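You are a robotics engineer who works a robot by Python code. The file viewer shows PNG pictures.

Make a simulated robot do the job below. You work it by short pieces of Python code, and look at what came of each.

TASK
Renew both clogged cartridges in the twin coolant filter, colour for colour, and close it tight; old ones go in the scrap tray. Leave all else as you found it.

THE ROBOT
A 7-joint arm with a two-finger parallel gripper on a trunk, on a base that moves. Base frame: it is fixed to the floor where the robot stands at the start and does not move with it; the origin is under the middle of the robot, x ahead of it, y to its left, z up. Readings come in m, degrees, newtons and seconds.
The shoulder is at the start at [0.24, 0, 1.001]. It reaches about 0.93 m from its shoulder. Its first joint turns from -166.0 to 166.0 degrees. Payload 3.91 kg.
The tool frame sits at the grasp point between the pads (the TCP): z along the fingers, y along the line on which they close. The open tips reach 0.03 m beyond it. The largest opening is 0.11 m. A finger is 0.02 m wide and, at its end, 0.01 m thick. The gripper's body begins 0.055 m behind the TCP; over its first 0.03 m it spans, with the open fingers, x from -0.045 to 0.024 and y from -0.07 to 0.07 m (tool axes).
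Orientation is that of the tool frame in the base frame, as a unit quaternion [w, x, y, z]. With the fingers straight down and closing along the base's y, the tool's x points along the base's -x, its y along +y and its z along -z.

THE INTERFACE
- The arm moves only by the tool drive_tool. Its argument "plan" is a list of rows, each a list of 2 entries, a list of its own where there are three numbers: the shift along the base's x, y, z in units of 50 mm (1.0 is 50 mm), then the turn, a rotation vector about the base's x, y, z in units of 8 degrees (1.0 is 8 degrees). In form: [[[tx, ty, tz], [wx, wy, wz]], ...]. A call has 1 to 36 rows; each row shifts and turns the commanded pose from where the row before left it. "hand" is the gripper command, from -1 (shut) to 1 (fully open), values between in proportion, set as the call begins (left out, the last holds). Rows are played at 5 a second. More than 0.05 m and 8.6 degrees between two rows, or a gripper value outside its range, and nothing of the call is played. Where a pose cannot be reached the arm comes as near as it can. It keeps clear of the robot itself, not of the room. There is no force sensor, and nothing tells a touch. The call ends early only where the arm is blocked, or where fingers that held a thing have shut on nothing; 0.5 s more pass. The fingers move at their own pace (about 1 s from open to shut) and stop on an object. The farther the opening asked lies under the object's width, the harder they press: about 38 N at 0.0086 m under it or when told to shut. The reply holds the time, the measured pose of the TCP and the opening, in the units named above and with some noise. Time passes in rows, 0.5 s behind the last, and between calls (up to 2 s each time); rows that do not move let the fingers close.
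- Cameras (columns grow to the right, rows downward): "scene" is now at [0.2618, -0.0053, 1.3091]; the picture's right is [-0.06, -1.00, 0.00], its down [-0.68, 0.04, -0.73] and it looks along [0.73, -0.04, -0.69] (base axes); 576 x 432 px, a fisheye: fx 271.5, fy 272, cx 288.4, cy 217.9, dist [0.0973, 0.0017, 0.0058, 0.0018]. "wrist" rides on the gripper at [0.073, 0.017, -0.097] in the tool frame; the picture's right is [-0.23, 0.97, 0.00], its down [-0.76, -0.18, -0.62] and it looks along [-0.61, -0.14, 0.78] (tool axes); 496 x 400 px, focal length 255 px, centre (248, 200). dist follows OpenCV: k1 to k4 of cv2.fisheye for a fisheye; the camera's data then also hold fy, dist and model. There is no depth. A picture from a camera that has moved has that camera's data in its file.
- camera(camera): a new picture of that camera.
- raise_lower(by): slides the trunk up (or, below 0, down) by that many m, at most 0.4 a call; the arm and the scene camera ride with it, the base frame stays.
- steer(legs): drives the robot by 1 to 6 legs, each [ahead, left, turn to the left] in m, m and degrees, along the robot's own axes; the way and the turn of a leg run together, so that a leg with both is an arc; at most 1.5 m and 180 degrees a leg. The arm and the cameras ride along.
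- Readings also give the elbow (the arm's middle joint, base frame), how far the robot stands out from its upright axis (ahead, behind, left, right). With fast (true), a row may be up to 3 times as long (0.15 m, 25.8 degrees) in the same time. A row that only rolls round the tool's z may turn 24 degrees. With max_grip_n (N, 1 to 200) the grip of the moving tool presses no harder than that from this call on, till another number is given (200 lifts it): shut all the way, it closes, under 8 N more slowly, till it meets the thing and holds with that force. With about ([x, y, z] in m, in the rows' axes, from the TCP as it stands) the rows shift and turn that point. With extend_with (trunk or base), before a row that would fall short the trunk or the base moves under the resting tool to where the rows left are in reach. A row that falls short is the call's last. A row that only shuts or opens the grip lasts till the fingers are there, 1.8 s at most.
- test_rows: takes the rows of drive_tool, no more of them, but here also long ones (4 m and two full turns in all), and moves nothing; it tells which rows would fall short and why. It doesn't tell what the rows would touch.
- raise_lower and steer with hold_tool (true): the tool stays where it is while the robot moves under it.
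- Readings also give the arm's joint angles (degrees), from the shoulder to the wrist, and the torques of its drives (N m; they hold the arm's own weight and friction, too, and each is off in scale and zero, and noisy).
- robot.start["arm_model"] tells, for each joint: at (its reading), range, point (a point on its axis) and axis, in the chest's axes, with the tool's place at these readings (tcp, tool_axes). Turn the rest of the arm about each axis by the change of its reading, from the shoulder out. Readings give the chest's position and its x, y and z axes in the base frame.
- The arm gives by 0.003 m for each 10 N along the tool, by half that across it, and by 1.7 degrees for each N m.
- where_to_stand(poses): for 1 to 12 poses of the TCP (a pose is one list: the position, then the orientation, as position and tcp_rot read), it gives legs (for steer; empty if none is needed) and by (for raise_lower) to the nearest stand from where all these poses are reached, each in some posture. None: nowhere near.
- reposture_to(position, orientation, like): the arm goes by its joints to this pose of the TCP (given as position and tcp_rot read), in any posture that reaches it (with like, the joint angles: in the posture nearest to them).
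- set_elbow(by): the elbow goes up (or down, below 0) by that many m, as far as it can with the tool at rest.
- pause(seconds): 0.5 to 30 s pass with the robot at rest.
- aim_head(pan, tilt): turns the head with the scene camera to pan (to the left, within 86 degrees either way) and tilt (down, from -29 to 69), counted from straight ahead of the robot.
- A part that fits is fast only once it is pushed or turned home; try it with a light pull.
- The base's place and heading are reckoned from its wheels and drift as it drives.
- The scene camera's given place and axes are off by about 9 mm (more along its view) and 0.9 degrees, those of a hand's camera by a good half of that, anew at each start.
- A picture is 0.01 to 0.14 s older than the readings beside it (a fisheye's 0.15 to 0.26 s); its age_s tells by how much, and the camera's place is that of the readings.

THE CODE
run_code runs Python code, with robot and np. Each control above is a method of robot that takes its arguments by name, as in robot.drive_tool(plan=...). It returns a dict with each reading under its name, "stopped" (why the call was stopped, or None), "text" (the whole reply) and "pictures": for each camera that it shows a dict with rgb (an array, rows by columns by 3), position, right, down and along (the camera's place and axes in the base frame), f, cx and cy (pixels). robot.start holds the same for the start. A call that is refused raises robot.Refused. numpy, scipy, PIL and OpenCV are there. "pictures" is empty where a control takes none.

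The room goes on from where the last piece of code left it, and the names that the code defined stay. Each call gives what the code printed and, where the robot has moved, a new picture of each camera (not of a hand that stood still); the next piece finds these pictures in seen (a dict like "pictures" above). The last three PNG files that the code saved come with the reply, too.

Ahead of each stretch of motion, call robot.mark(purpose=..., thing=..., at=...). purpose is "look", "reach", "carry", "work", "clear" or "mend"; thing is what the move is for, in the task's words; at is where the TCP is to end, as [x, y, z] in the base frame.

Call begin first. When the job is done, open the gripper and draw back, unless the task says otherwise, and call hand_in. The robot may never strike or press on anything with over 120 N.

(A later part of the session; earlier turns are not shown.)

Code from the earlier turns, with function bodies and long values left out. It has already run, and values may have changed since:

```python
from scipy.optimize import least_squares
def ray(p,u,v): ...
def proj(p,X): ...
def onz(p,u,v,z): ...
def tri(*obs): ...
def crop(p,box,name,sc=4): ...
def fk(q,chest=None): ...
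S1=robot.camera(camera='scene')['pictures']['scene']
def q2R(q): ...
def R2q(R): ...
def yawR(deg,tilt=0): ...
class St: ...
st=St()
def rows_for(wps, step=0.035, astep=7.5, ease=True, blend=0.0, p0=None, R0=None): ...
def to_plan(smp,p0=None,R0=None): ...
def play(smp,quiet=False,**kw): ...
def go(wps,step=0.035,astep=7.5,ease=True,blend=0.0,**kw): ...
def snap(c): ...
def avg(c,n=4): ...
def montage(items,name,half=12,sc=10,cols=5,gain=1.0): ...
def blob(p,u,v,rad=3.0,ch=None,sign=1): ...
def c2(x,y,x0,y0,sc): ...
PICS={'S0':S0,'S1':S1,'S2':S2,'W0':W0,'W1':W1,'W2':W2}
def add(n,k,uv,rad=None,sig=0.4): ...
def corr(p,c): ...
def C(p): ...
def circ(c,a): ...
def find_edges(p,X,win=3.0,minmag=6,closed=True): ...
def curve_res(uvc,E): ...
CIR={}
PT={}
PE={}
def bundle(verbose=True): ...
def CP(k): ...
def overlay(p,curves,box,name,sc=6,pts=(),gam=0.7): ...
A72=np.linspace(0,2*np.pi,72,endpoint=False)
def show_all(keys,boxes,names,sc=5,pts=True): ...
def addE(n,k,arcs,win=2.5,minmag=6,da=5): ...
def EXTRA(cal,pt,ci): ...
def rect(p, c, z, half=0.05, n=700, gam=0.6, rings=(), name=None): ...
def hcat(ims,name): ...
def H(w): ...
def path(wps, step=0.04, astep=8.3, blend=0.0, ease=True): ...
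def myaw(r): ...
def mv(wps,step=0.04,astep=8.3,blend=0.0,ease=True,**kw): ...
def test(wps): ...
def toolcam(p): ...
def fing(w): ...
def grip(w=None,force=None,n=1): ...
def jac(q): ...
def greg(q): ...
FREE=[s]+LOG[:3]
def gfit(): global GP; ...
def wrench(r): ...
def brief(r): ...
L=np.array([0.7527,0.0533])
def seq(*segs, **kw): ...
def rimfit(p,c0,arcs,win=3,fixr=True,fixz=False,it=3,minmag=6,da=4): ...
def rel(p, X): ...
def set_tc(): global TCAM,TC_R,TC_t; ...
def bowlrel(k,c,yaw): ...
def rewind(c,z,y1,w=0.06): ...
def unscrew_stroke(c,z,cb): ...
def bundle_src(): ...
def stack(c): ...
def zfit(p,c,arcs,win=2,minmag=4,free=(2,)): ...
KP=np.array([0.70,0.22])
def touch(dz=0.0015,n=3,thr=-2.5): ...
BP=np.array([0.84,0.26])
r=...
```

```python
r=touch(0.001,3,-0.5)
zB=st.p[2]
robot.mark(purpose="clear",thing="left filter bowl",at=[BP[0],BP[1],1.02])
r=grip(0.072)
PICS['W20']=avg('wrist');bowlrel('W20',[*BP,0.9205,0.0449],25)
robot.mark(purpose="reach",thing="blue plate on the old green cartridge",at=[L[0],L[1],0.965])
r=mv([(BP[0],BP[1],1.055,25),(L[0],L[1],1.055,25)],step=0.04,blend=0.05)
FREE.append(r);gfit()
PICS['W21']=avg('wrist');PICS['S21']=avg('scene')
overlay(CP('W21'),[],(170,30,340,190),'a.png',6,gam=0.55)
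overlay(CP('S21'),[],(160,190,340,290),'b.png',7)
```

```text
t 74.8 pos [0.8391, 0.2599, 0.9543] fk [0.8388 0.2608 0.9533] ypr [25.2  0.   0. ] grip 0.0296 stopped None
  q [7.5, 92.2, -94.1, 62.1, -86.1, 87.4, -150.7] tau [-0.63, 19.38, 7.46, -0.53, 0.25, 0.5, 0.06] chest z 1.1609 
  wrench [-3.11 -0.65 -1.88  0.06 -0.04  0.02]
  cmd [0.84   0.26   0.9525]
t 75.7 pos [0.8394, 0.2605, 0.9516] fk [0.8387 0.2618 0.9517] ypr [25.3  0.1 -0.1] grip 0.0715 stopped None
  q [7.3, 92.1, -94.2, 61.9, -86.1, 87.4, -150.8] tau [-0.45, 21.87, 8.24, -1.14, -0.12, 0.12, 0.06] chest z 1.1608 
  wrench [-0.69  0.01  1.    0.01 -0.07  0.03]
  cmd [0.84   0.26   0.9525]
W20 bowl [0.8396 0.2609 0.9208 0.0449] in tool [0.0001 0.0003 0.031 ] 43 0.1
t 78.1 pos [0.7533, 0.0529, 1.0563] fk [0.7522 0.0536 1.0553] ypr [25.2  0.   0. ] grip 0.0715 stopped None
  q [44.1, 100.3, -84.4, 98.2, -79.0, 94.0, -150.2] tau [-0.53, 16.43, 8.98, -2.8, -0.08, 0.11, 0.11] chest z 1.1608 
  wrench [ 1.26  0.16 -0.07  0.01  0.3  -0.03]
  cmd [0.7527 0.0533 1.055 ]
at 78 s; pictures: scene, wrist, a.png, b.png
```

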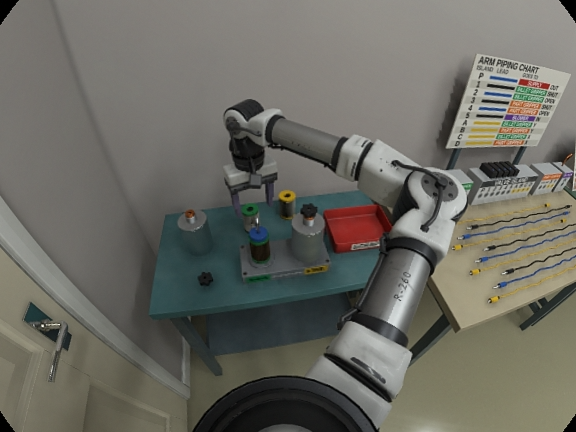

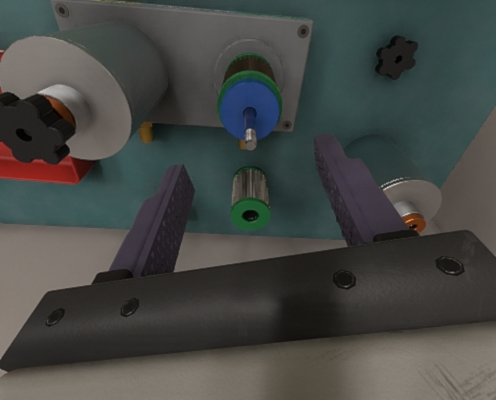

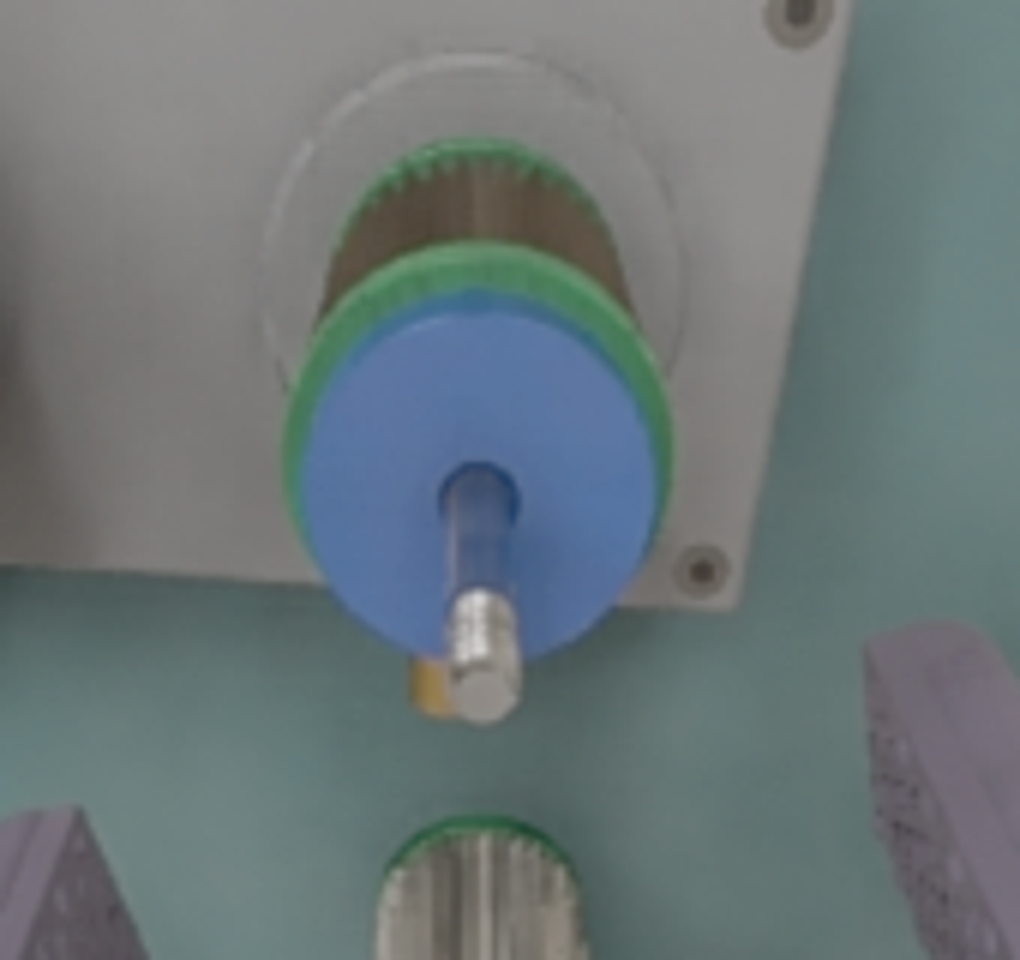

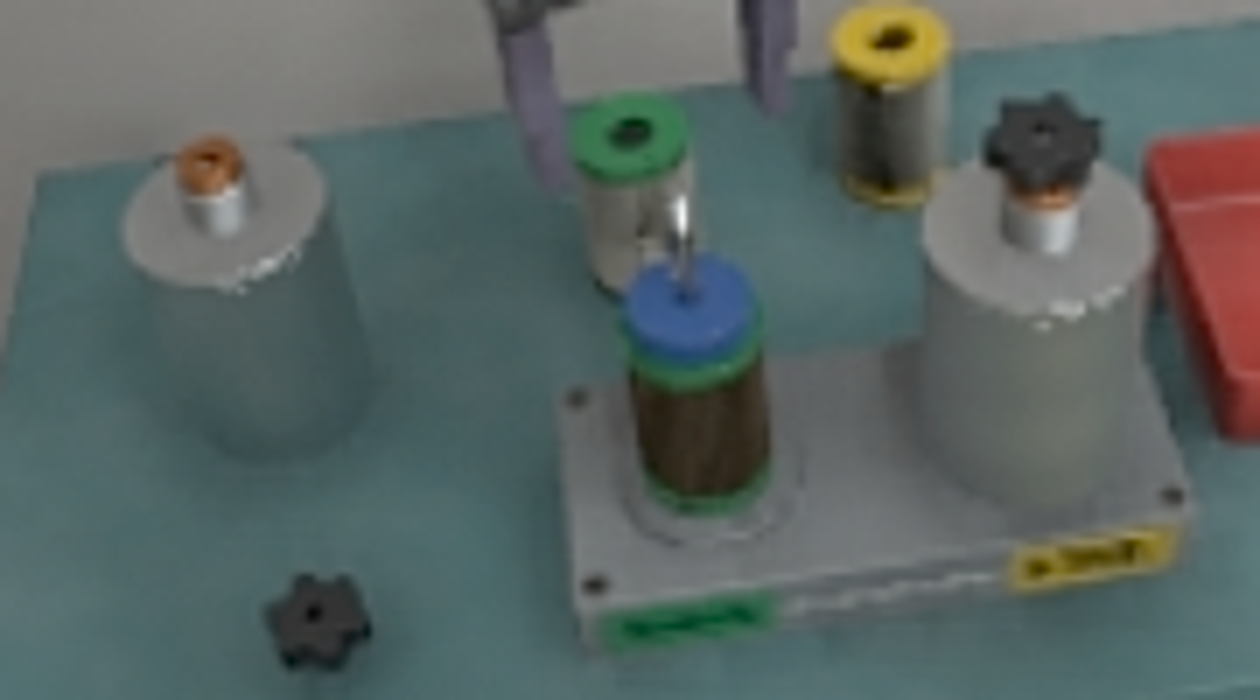

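```python
def localize(k,screws=('sFL','sFR','sBL'),rad=3):
    p=C(PICS[k]);ob=[]
    for n in screws:
        uv=proj(p,PT[n])[0]
        if 4<uv[0]<490 and 4<uv[1]<240: ob.append((PT[n],blob(PICS[k],*uv,rad)))
    def f(x):
        q=corr(p,x);return np.concatenate([x/np.array([.0007]*3+[.002]*3)]+[(proj(q,X)[0]-uv)/0.25 for X,uv in ob])
    sol=least_squares(f,np.zeros(6),x_scale=.001);PE[k]=sol.x;print(k,'pose fix',sol.x,'res',sol.fun[6:].round(1))
    return CP(k)
w=localize('W21');c=CIR['bL']
pl=zfit(w,[c[0],c[1],0.944,0.024],[(20,340)],win=2.5,free=(2,3));print('plate top',pl)
cs=[pl[0],[c[0],c[1],0.935,pl[0][3]],[c[0],c[1],0.935,0.028],[c[0],c[1],0.845,0.028],[c[0],c[1],0.845,0.04],[c[0],c[1],pl[0][2],0.0055],[c[0],c[1],1.005,0.003]]
hcat([overlay(w,[circ(x,A72) for x in cs],(208,32,292,156),None,8,gam=0.55),overlay(CP('S21'),[circ(x,A72) for x in cs],(240,212,282,274),None,16)],'a.png')
```

```text
W21 pose fix [ 0.0003 -0.0006 -0.      0.0012  0.0009  0.0012] res [-0.1 -0.3  0.3 -0.2 -0.1  0.3]
plate top (array([0.7523, 0.0538, 0.9469, 0.0239]), 79, 0.25)
at 78 s; pictures: a.png
```

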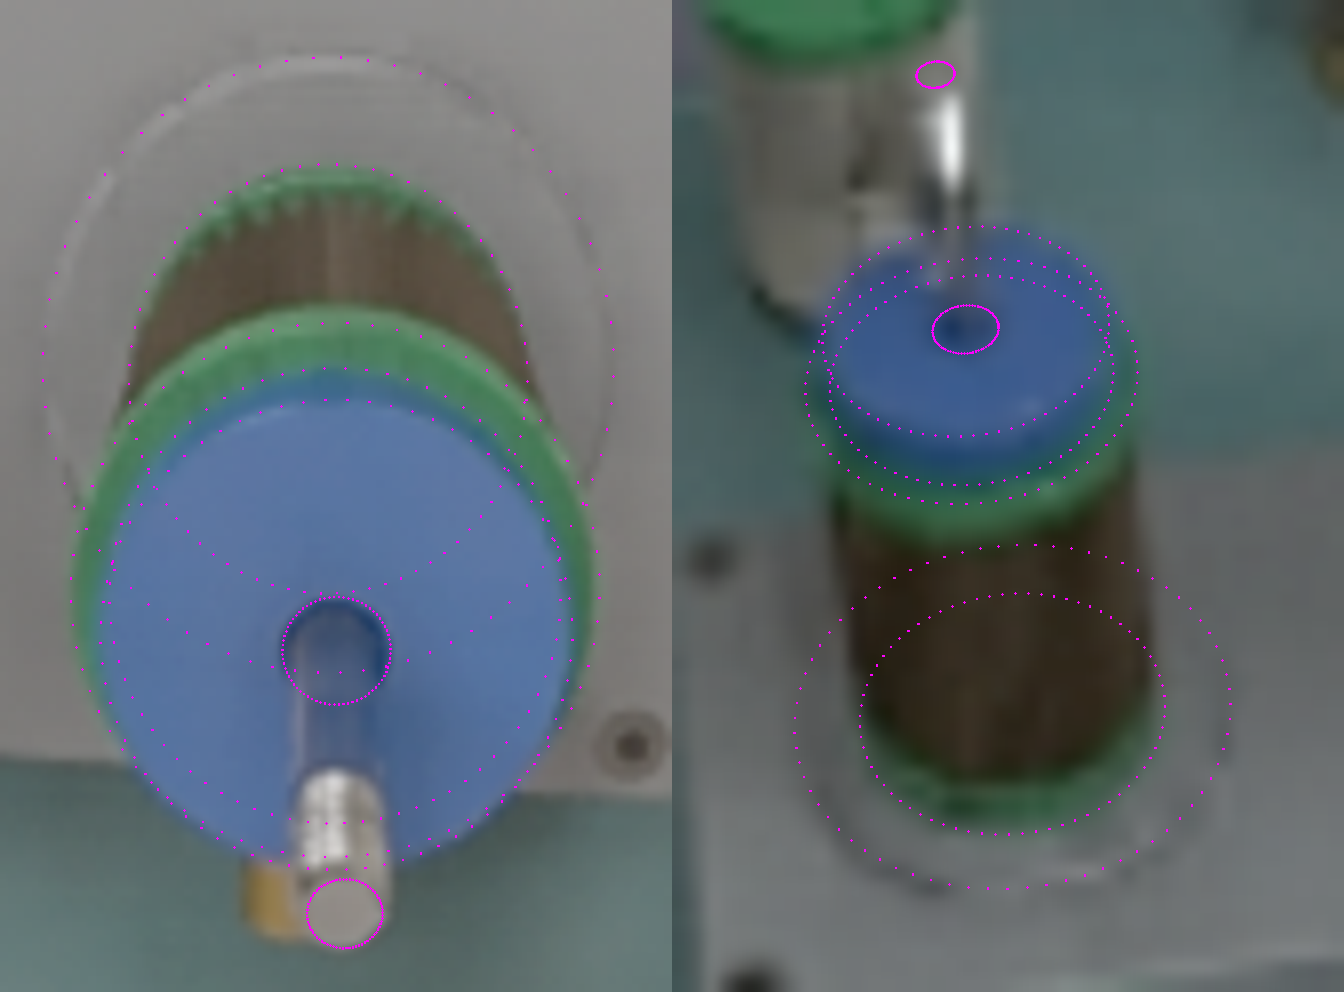

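```python
robot.mark(purpose="reach",thing="blue plate on the old green cartridge",at=[L[0],L[1],0.9675])
r=seq(([(L[0],L[1],0.98,25)],dict(step=0.03)),([(L[0],L[1],0.9675,25)],dict(step=0.007,ease=False)))
PICS['W22']=avg('wrist')
def discrel(k,c,arcs,**kw):
    p=C(PICS[k]);cc,n,e=rimfit(p,c,arcs,**kw);t=rel(p,cc);print(k,'disc',cc,'in tool',t,n,round(e,2));return cc,t
discrel('W22',pl[0],[(120,290),(-40,0),(50,90)])
assert wrench(r)[2]>-3
r=grip()
PICS['W23']=avg('wrist');discrel('W23',pl[0],[(140,270),(-30,0),(50,80)])
hcat([overlay(CP(k),[],(170,80,340,270),None,4,gam=0.55) for k in('W22','W23')],'a.png')
```

```text
t 79.7 pos [0.7517, 0.0544, 0.9676] fk [0.7517 0.0549 0.9675] ypr [25.1  0.  -0.1] grip 0.0715 stopped None
  q [44.1, 94.2, -91.8, 100.4, -86.2, 87.6, -149.0] tau [-0.44, 16.57, 9.58, -1.54, -0.18, 0.14, 0.05] chest z 1.1608 
  wrench [ 0.19  0.01  0.39 -0.04  0.04  0.04]
  cmd [0.7527 0.0533 0.9675]
W22 disc [0.752  0.0537 0.9464 0.0239] in tool [ 0.0006 -0.0009  0.0204] 64 0.13
t 80.9 pos [0.7517, 0.0542, 0.9677] fk [0.7517 0.0549 0.9675] ypr [25.2  0.1  0. ] grip 0.0458 stopped None
  q [44.1, 94.2, -91.8, 100.4, -86.2, 87.6, -149.1] tau [-0.93, 16.61, 9.19, -1.59, -0.12, 0.15, 0.13] chest z 1.1608 
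  wrench [ 0.46  0.76 -0.24 -0.17  0.13 -0.04]
  cmd [0.7527 0.0533 0.9675]
W23 disc [0.7515 0.0542 0.9468 0.0239] in tool [ 0.0007 -0.0001  0.0201] 46 0.13
at 81 s; pictures: scene, wrist, a.png
```

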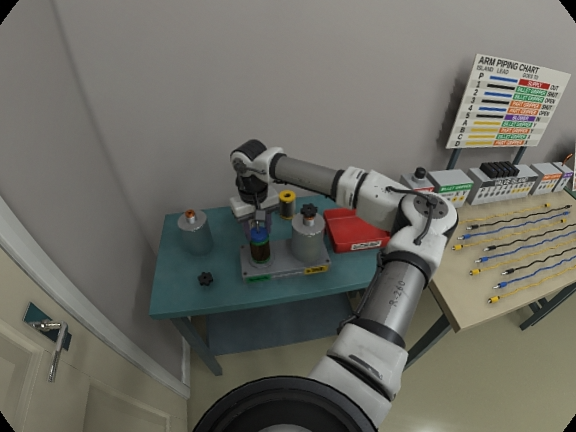

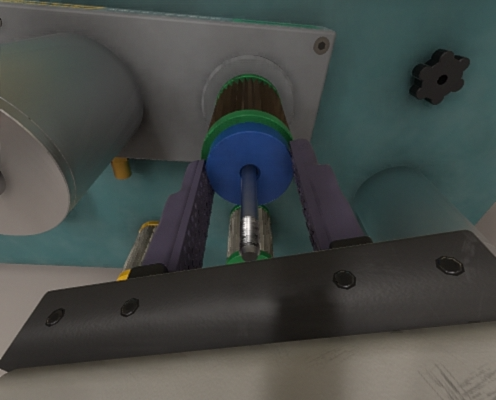

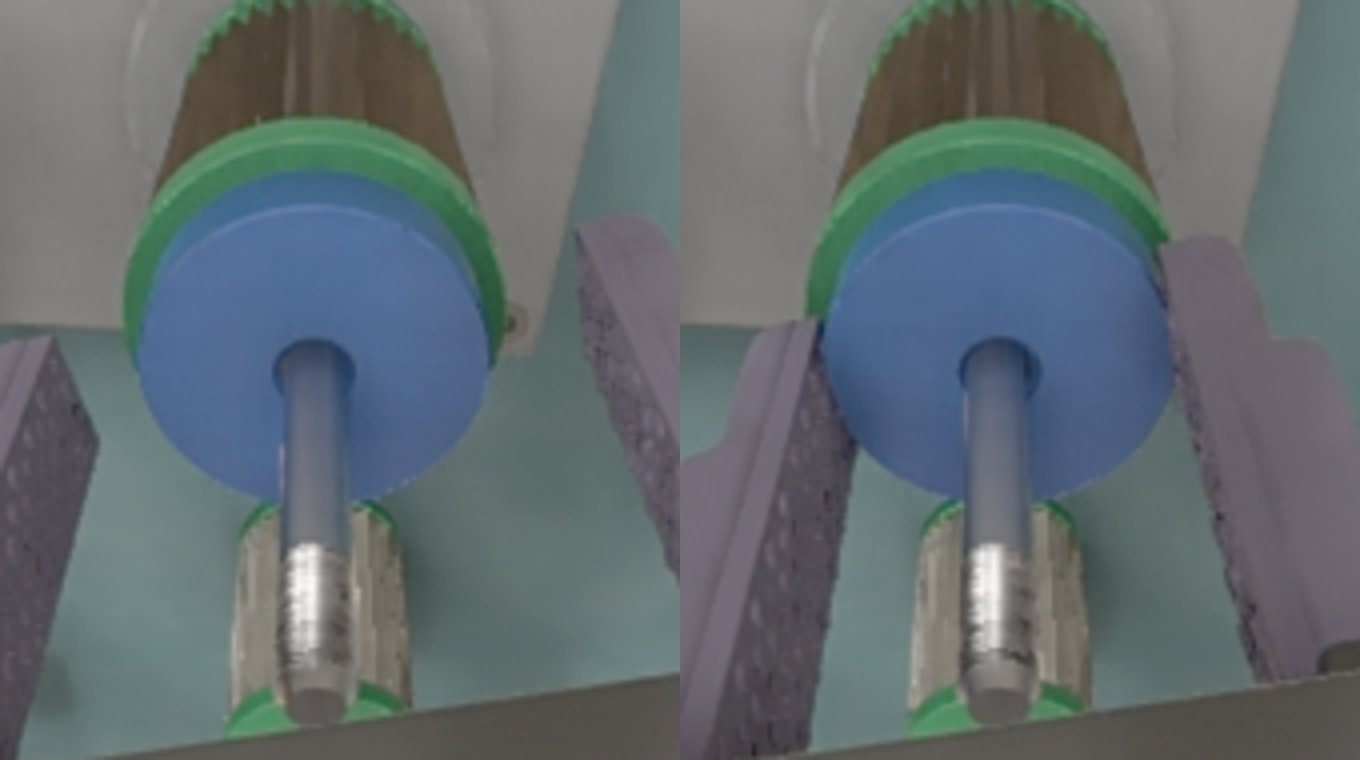

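```python
G=CIR['cg'][:2]+np.array([0.0008,-0.0004])
robot.mark(purpose="carry",thing="blue plate onto the new green cartridge",at=[G[0],G[1],0.9225])
r=seq(([(L[0],L[1],0.975,25)],dict(step=0.008,ease=False)),([(L[0],L[1],1.078,25),(G[0],G[1],1.05,25),(G[0],G[1],0.945,25)],dict(step=0.032,blend=0.028)))
FREE.append(r);gfit()
PICS['W24']=avg('wrist');PICS['S24']=avg('scene')
discrel('W24',[G[0],G[1],0.945-0.0205,0.0239],[(140,270),(-30,80)])
discrel('W24',CIR['cg'],[(150,260)],fixz=True,win=2)
hcat([overlay(CP(k),[circ(CIR['cg'],A72)],(170,60,340,250),None,4,gam=0.55) for k in('W24',)]+[overlay(CP('S24'),[],(220,175,290,260),None,9)],'a.png')
```

```text
t 84.3 pos [0.9119, 0.0914, 0.9444] fk [0.9124 0.0911 0.9443] ypr [25.2  0.1  0. ] grip 0.0458 stopped None
  q [18.0, 90.8, -93.9, 51.5, -87.0, 87.6, -171.7] tau [0.02, 24.08, 7.41, -1.3, -0.16, 0.24, 0.13] chest z 1.1608 
  wrench [-1.04 -0.43  2.6  -0.02 -0.08 -0.04]
  cmd [0.9132 0.0903 0.945 ]
W24 disc [0.9138 0.0906 0.9236 0.0239] in tool [0.0005 0.     0.0204] 58 0.12
W24 disc [0.9122 0.0897 0.8897 0.0277] in tool [ 0.0022 -0.0001  0.0544] 27 0.13
at 84 s; pictures: scene, wrist, a.png
```

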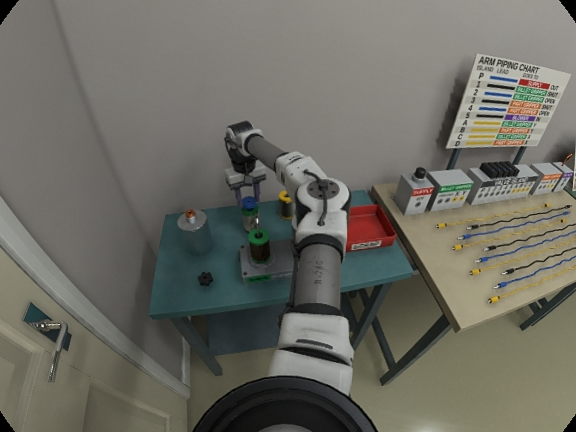

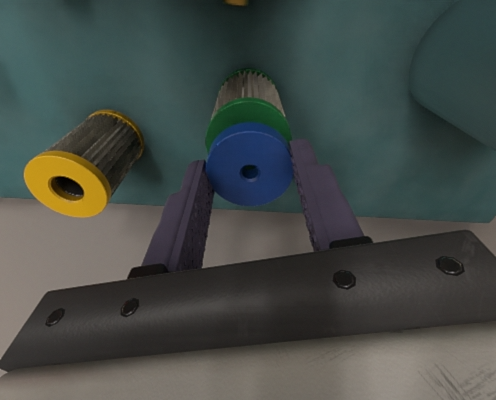

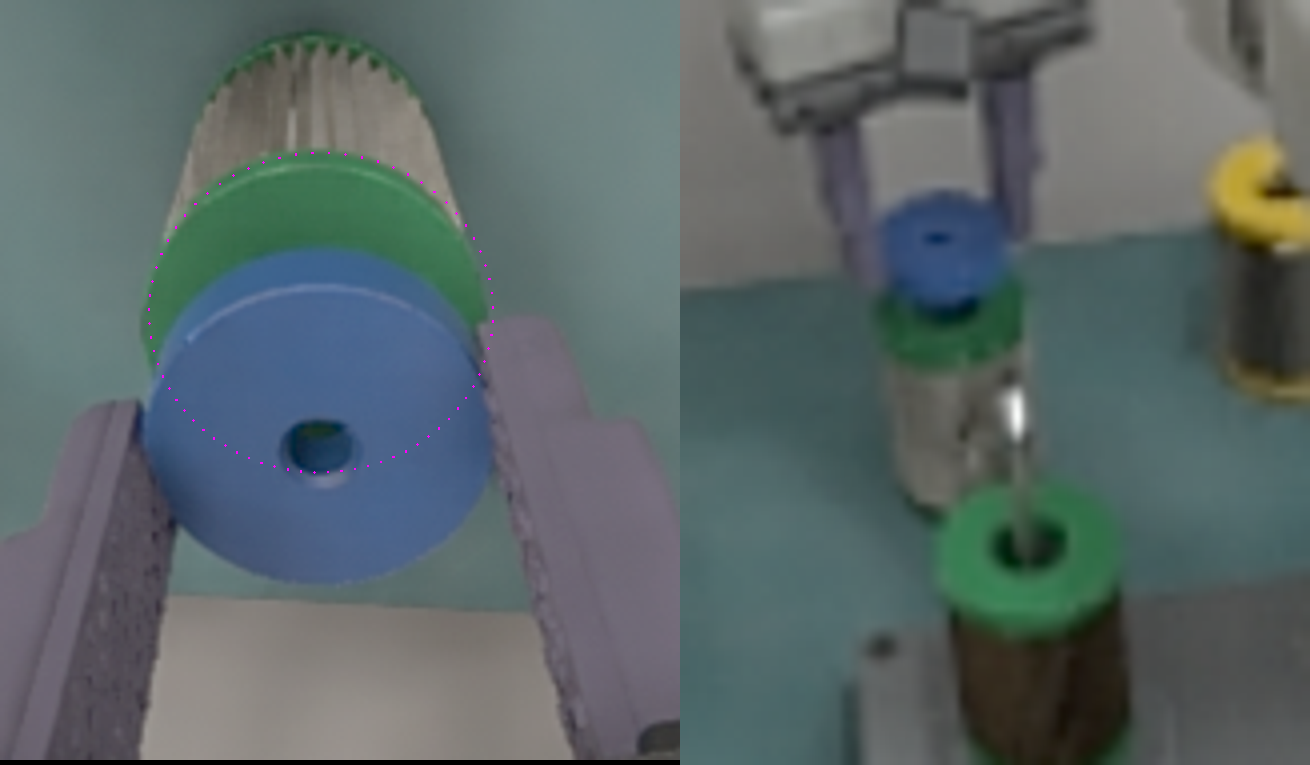

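```python
for k,c in (('W22',[L[0],L[1],0.929,0.028]),('W24',[G[0],G[1],0.8842,0.028])):
    discrel(k,c,[(165,245)],fixz=True,win=2.5)
for k,c in (('W22',[L[0],L[1],0.845,0.028]),('W24',[G[0],G[1],0.8003,0.028])):
    discrel(k,c,[(160,250)],fixz=True,win=1.8,minmag=3)
discrel('W24',CIR['cy'],[(-140,30)],fixz=False,win=3)
hcat([rect(CP('W22'),L,0.935,0.04,600,rings=(0.028,)),rect(CP('W24'),G,0.890,0.04,600,rings=(0.028,))],'a.png')
```

```text
W22 disc [0.7516 0.0536 0.929  0.028 ] in tool [ 0.0009 -0.0008  0.0378] 21 0.12
W24 disc [0.9141 0.0903 0.8842 0.028 ] in tool [ 0.0003 -0.0004  0.0599] 21 0.11
W22 disc [0.752 0.054 0.845 0.028] in tool [ 0.     -0.0005  0.1218] 21 0.14
W24 disc [0.9143 0.0905 0.8003 0.028 ] in tool [-0.0001 -0.0001  0.1438] 18 0.24
W24 disc [ 0.977  -0.0331  0.8901  0.0277] in tool [-0.0042 -0.1388  0.0542] 43 0.1
at 84 s; pictures: a.png
```

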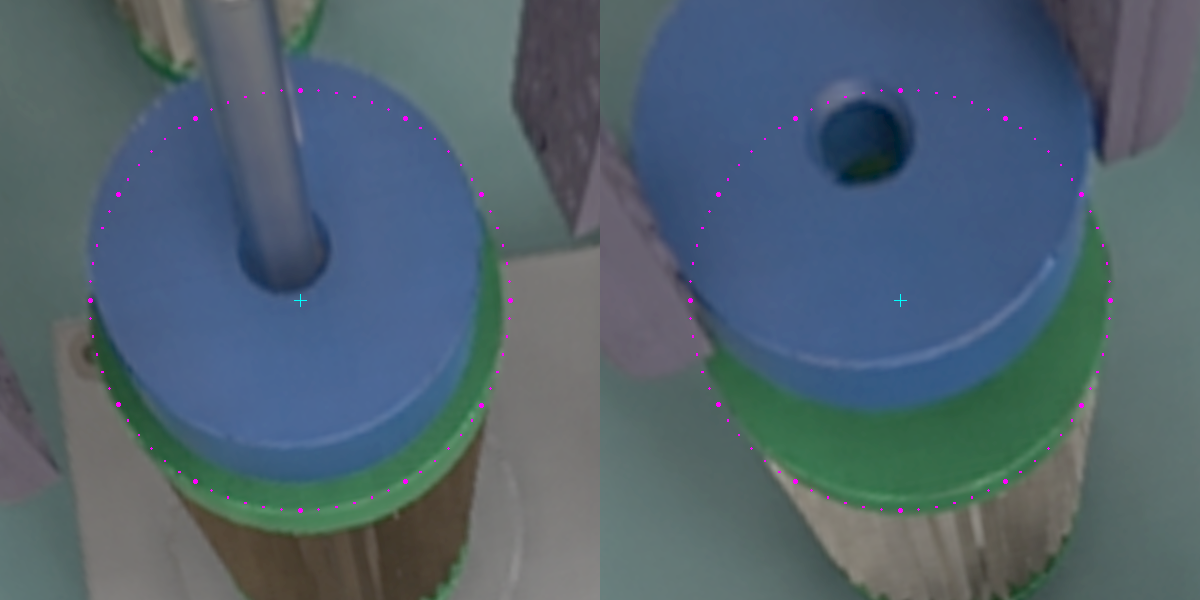

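```python
G=G+np.array([0.0005,-0.0002])
r=seq(([(G[0],G[1],0.929,18)],dict(step=0.009,ease=False)),([(G[0],G[1],0.9222,18)],dict(step=0.004,ease=False)))
PICS['W25']=avg('wrist')
discrel('W25',[G[0],G[1],0.902,0.0239],[(135,265),(-35,75)]);discrel('W25',[G[0],G[1],0.8842,0.028],[(158,238)],fixz=True,win=2.5)
hcat([overlay(CP(k),[],(170,80,340,270),None,4,gam=0.55) for k in('W23','W25')],'a.png')
```

```text
t 85.2 pos [0.9127, 0.0907, 0.9222] fk [0.9125 0.0909 0.9216] ypr [18.2  0.2  0. ] grip 0.0458 stopped None
  q [17.8, 89.1, -94.8, 51.0, -87.6, 85.9, -165.0] tau [0.72, 21.31, 7.16, -1.33, -0.34, 0.17, 0.08] chest z 1.1608 
  wrench [-0.37 -1.16 -1.66  0.1  -0.1   0.01]
  cmd [0.9137 0.0901 0.9222]
W25 disc [0.9142 0.0896 0.9008 0.0239] in tool [ 0.0006 -0.0001  0.0203] 59 0.11
W25 disc [0.9139 0.0894 0.8842 0.028 ] in tool [ 0.0008 -0.0002  0.037 ] 21 0.02
at 85 s; pictures: scene, wrist, a.png
```

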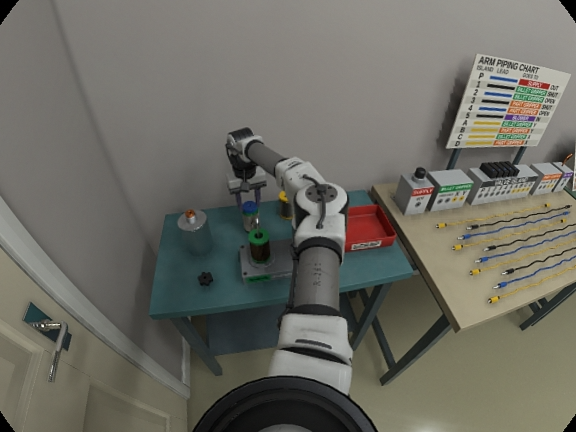

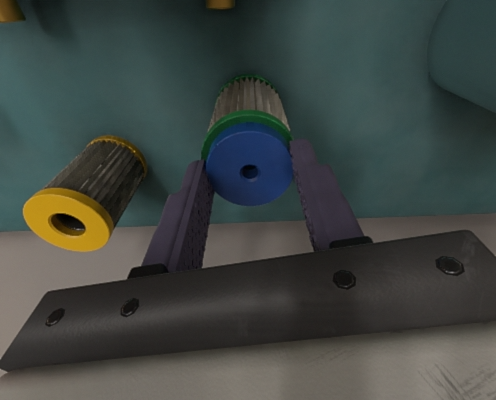

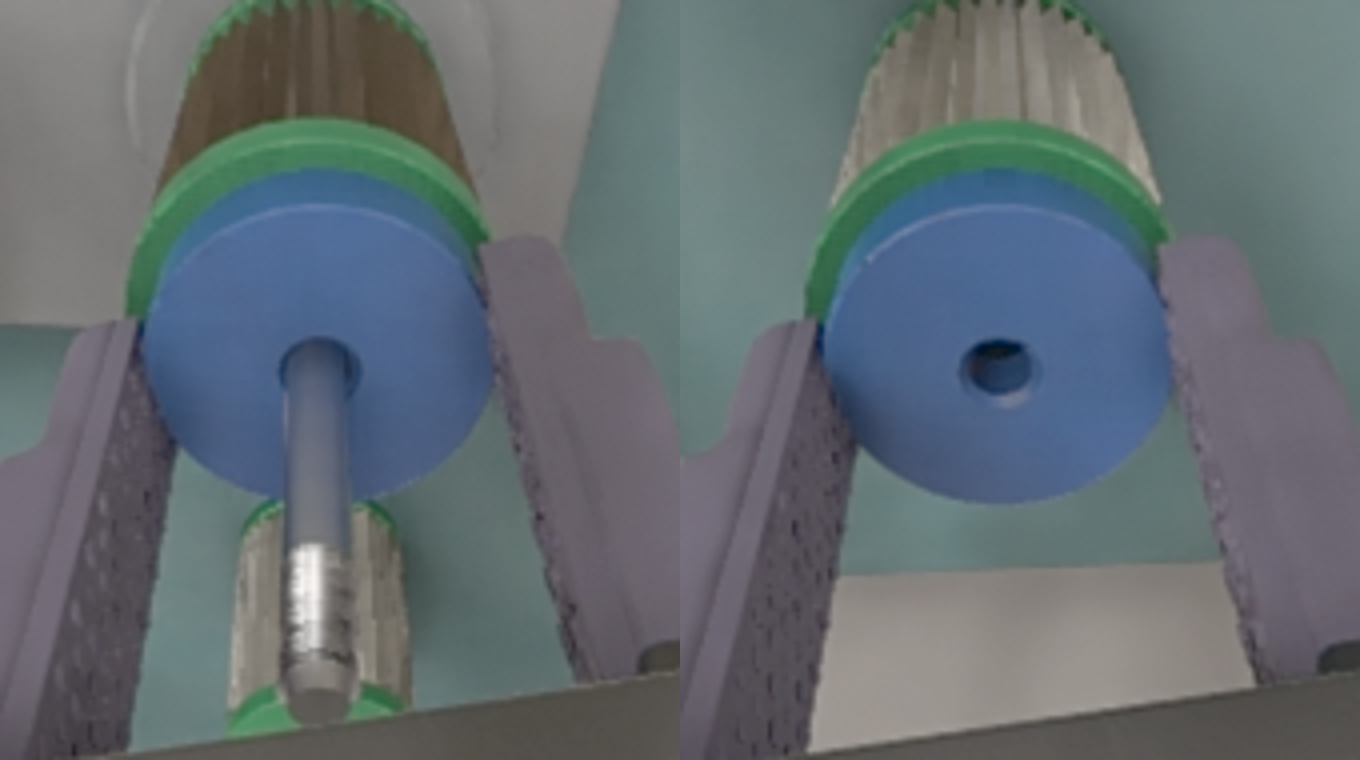

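```python
print('box',tri((CP('S0'),*c2(1143,317,130,100,4)),(C(S1),*c2(1102,338,130,130,4))))
for a,b in (((803,285),(803,303)),((1035,268),(1122,268)),((1124,388),(1238,458)),((848,414),(864,503))):
    print('tray rim',tri((CP('S0'),*c2(*a,130,100,4)),(CP('S2'),*c2(*b,190,160,6))),onz(CP('S2'),*c2(*b,190,160,6),0.845))
robot.mark(purpose="clear",thing="blue plate",at=[G[0],G[1],0.98])
r=grip(0.078)
robot.mark(purpose="reach",thing="old green cartridge",at=[L[0],L[1],0.955])
r=seq(([(G[0],G[1],1.05,12),(L[0],L[1],1.06,0),(L[0],L[1],0.968,0)],dict(step=0.04,blend=0.06)),([(L[0],L[1],0.955,0)],dict(step=0.007,ease=False)))
PICS['W26']=avg('wrist');discrel('W26',[L[0],L[1],0.935,0.0277],[(-90,-20),(20,90)])
assert wrench(r)[2]>-3
FREE.append(r);gfit()
r=grip()
PICS['W27']=avg('wrist')
hcat([overlay(CP(k),[],(160,70,340,280),None,4,gam=0.55) for k in('W26','W27')],'a.png')
```

```text
box (array([ 0.9542, -0.4738,  0.8027]), [0.0044, 0.0044])
tray rim (array([ 0.9269, -0.1577,  0.8574]), [0.0039, 0.0039]) [ 0.9417 -0.157   0.845 ]
tray rim (array([ 0.9498, -0.3517,  0.8565]), [0.0026, 0.0026]) [ 0.9641 -0.3559  0.845 ]
tray rim (array([ 0.797 , -0.3696,  0.8574]), [0.0004, 0.0004]) [ 0.8077 -0.3773  0.845 ]
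tray rim (array([ 0.7806, -0.1661,  0.8548]), [0.0014, 0.0014]) [ 0.7894 -0.1672  0.845 ]
t 86.2 pos [0.9124, 0.089, 0.9215] fk [0.9129 0.0908 0.9216] ypr [18.2  0.2  0. ] grip 0.0781 stopped None
  q [17.8, 89.1, -94.8, 51.0, -87.7, 85.8, -165.0] tau [-0.22, 23.06, 7.07, -1.17, -0.13, 0.13, 0.12] chest z 1.1608 
  wrench [-0.32 -0.04  0.29  0.02 -0.03 -0.03]
  cmd [0.9137 0.0901 0.9222]
t 89.2 pos [0.7529, 0.0528, 0.9559] fk [0.7515 0.0549 0.9542] ypr [ 0.2 -0.1 -0. ] grip 0.0781 stopped None
  q [44.1, 94.3, -93.8, 100.6, -86.5, 85.4, -124.0] tau [-0.95, 16.22, 9.66, -1.38, -0.18, 0.06, 0.19] chest z 1.1608 
  wrench [ 0.38  1.14 -0.16 -0.17  0.02 -0.1 ]
  cmd [0.7527 0.0533 0.955 ]
W26 disc [0.7519 0.0544 0.9356 0.0277] in tool [ 0.0003 -0.0009  0.0194] 32 0.16
t 90.4 pos [0.7528, 0.0527, 0.9559] fk [0.7515 0.055  0.9542] ypr [ 0.2 -0.1 -0. ] grip 0.0546 stopped None
  q [44.1, 94.3, -93.8, 100.6, -86.5, 85.4, -124.0] tau [-0.56, 16.4, 9.3, -1.05, -0.19, 0.04, 0.03] chest z 1.1608 
  wrench [-0.37  0.34 -0.61 -0.03 -0.11  0.07]
  cmd [0.7527 0.0533 0.955 ]
at 90 s; pictures: scene, wrist, a.png
```

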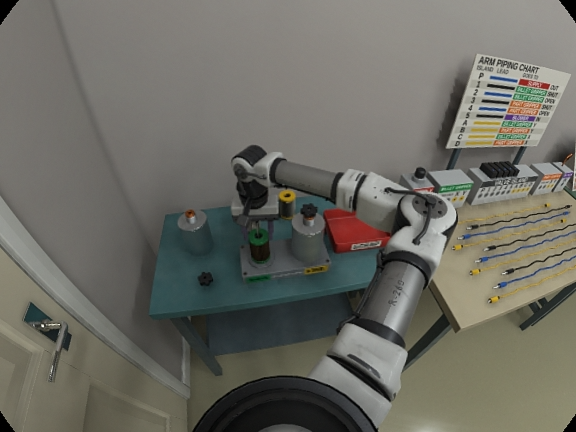

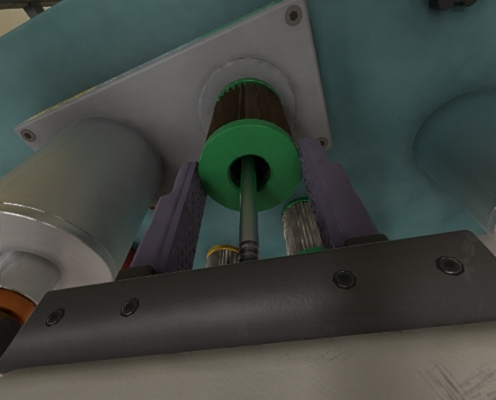

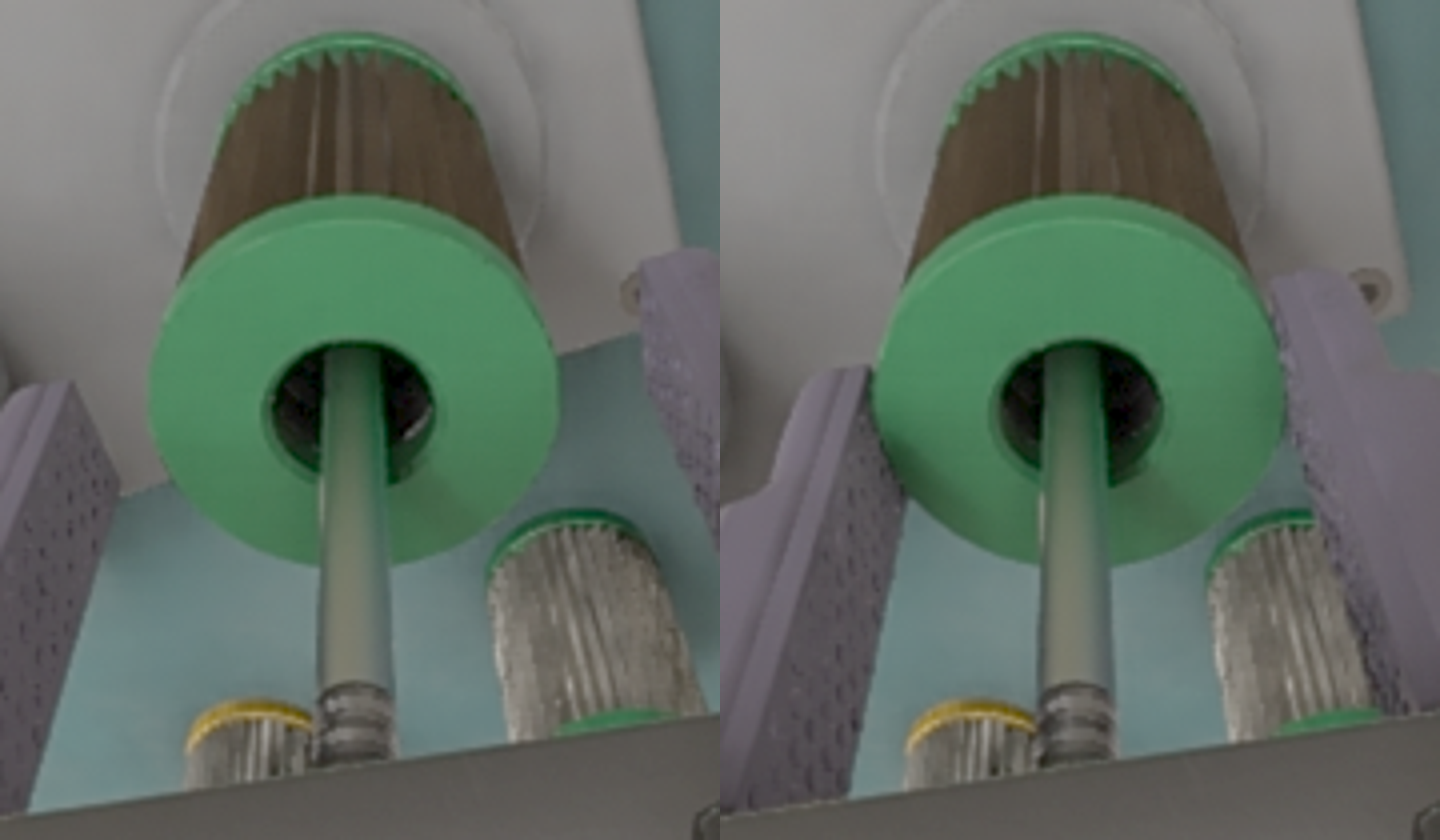

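```python
T1=np.array([0.858,-0.305])
robot.mark(purpose="carry",thing="old green cartridge to the scrap tray",at=[T1[0],T1[1],0.913])
r=mv([(L[0],L[1],0.959,0)],step=0.004,ease=False)
assert wrench(r)[2]<8
r=mv([(L[0],L[1],1.145,0),(L[0]+0.015,L[1]-0.05,1.15,-4)],step=0.035,blend=0.018)
PICS['W28']=avg('wrist');PICS['S28']=avg('scene')
hcat([overlay(CP('W28'),[],(190,0,360,220),None,4,gam=0.55),overlay(CP('S28'),[],(230,150,330,290),None,6)],'a.png')
```

```text
t 91.6 pos [0.7531, 0.0534, 0.9595] fk [0.7523 0.0544 0.9581] ypr [0.2 0.  0. ] grip 0.0546 stopped None
  q [44.1, 94.6, -93.5, 100.4, -86.1, 85.7, -124.1] tau [-0.42, 17.39, 10.09, -1.39, -0.2, -0.03, 0.1] chest z 1.1608 
  wrench [ 0.06  0.27  1.54  0.01 -0.08 -0.  ]
  cmd [0.7527 0.0533 0.959 ]
t 93.7 pos [0.7665, 0.0043, 1.1498] fk [0.7663 0.0048 1.15  ] ypr [-4.  -0.  -0.2] grip 0.0546 stopped None
  q [46.9, 107.7, -78.8, 89.5, -72.2, 100.9, -129.9] tau [-0.91, 17.22, 9.3, -3.49, -0.2, 0.15, 0.09] chest z 1.1608 
  wrench [ 1.06  0.47  1.74 -0.13  0.19  0.  ]
  cmd [0.7677 0.0033 1.15  ]
at 94 s; pictures: scene, wrist, a.png
```

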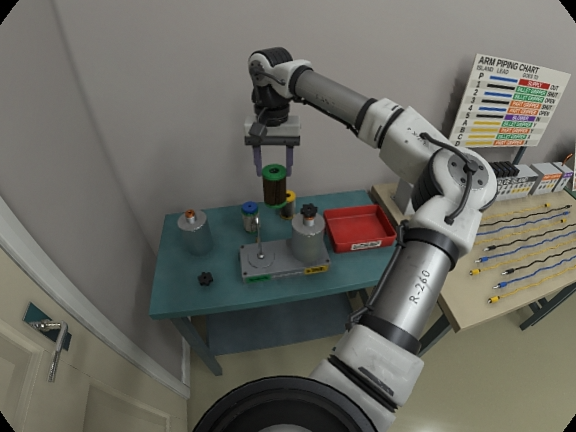

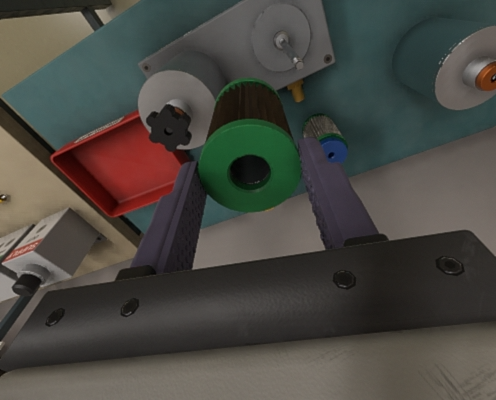

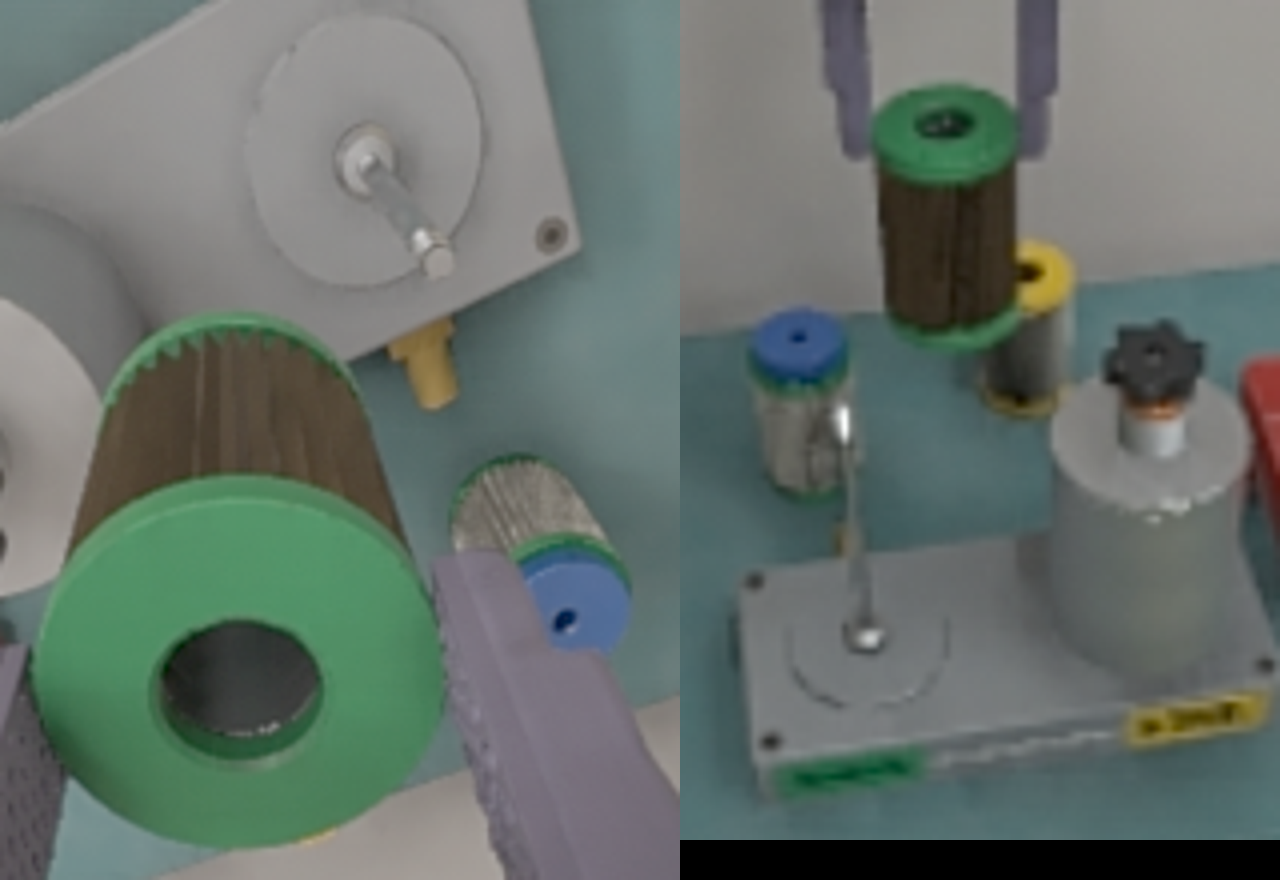

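```python
w=CP('W28')
for uv in ((50,156),(110,216),(134,113)): print(onz(w,*uv,0.856))
test([(T1[0]-0.015,T1[1]+0.02,1.13,-30),(T1[0],T1[1],0.98,-30),(T1[0],T1[1],0.91,-30)])
r=seq(([(T1[0]-0.015,T1[1]+0.02,1.14,-30),(T1[0],T1[1],0.99,-30),(T1[0],T1[1],0.924,-30)],dict(step=0.04,blend=0.08)),([(T1[0],T1[1],0.9135,-30)],dict(step=0.004,ease=False)))
PICS['W29']=avg('wrist')
```

```text
[ 0.8028 -0.3637  0.856 ]
[ 0.9531 -0.3511  0.856 ]
[ 0.7798 -0.1832  0.856 ]
every row is in reach
t 97.4 pos [0.8562, -0.3045, 0.9147] fk [ 0.8564 -0.3026  0.9145] ypr [-29.8  -0.1   0. ] grip 0.0546 stopped None
  q [49.7, 87.9, -93.8, 47.0, -88.9, 85.8, -152.9] tau [-0.63, 22.92, 6.66, -1.13, -0.17, 0.13, 0.01] chest z 1.1608 
  wrench [ 0.32 -0.11 -0.33  0.02  0.07  0.08]
  cmd [ 0.858  -0.305   0.9135]
at 97 s; pictures: scene, wrist
```

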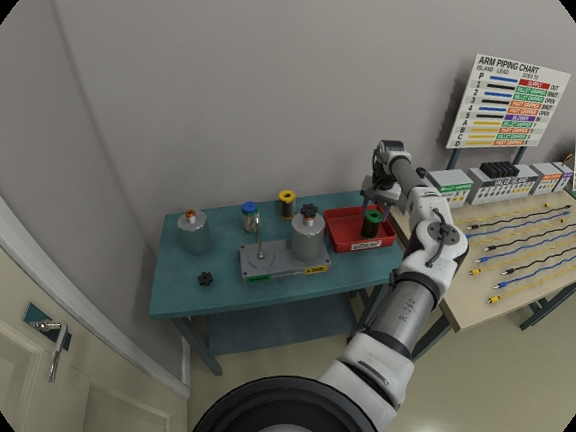

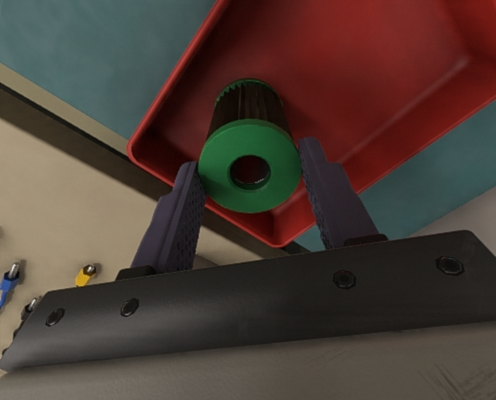

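```python
r=touch(0.0012,3,-2.0);zT=st.p[2]
robot.mark(purpose="clear",thing="old green cartridge",at=[T1[0],T1[1],1.0])
r=grip(0.078)
robot.mark(purpose="reach",thing="new green cartridge",at=[G[0],G[1],0.9105])
r=seq(([(T1[0],T1[1],1.015,-28),(G[0],G[1],1.015,6),(G[0],G[1],0.93,8)],dict(step=0.042,blend=0.06)),([(G[0],G[1],0.9105,8)],dict(step=0.01,ease=False)))
FREE.append(r);gfit()
PICS['W30']=avg('wrist')
discrel('W30',[G[0],G[1],0.902,0.0239],[(125,255),(-45,65)])
r=grip()
PICS['W31']=avg('wrist')
discrel('W31',[G[0],G[1],0.902,0.0239],[(125,255),(-45,65)]);discrel('W31',[G[0],G[1],0.8003,0.028],[(143,233)],fixz=True,win=1.8,minmag=3)
hcat([overlay(CP(k),[],(160,70,340,280),None,4,gam=0.55) for k in('W30','W31')],'a.png')
```

```text
t 97.6 pos [0.8562, -0.3045, 0.9147] fk [ 0.8566 -0.3026  0.9146] ypr [-29.8  -0.1   0. ] grip 0.0546 stopped None
  q [49.7, 87.9, -93.8, 47.0, -88.9, 85.7, -152.9] tau [-0.65, 21.4, 6.43, -1.82, -0.25, -0.04, 0.07] chest z 1.1609 
  wrench [ 1.89 -1.23 -2.77  0.16  0.2   0.02]
  cmd [ 0.858  -0.305   0.9123]
t 98.6 pos [0.8578, -0.3035, 0.9139] fk [ 0.8568 -0.303   0.9119] ypr [-29.8  -0.1   0. ] grip 0.0776 stopped None
  q [49.5, 87.7, -93.9, 46.6, -89.0, 85.6, -153.1] tau [-0.39, 23.55, 6.71, -1.18, -0.21, 0.16, 0.08] chest z 1.1608 
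  wrench [ 0.03 -0.16  0.51 -0.01  0.05  0.02]
  cmd [ 0.858  -0.305   0.9123]
t 102.4 pos [0.9119, 0.0902, 0.9122] fk [0.9118 0.0921 0.9104] ypr [ 8.1  0.2 -0.2] grip 0.0776 stopped None
  q [17.6, 88.0, -94.7, 50.9, -88.7, 85.4, -154.8] tau [0.16, 22.55, 7.61, -0.72, -0.28, 0.03, 0.23] chest z 1.1608 
  wrench [-0.76 -0.02  0.11 -0.01 -0.25 -0.12]
  cmd [0.9137 0.0901 0.9105]
W30 disc [0.9131 0.0894 0.9025 0.0239] in tool [ 0.0002 -0.0013  0.0086] 59 0.13
t 103.7 pos [0.912, 0.0898, 0.9126] fk [0.9124 0.0918 0.9114] ypr [8.  0.1 0.1] grip 0.0549 stopped None
  q [17.8, 88.0, -94.5, 51.0, -88.6, 85.2, -154.8] tau [-0.54, 22.43, 6.94, -1.62, -0.18, 0.13, 0.05] chest z 1.1608 
  wrench [ 1.16 -0.16 -0.76  0.01  0.22  0.05]
  cmd [0.9137 0.0901 0.9105]
W31 disc [0.9129 0.0904 0.9014 0.0239] in tool [ 0.0002 -0.      0.0089] 60 0.12
W31 disc [0.9134 0.0906 0.8003 0.028 ] in tool [-0.0005  0.0001  0.1101] 19 0.1
at 104 s; pictures: scene, wrist, a.png
```

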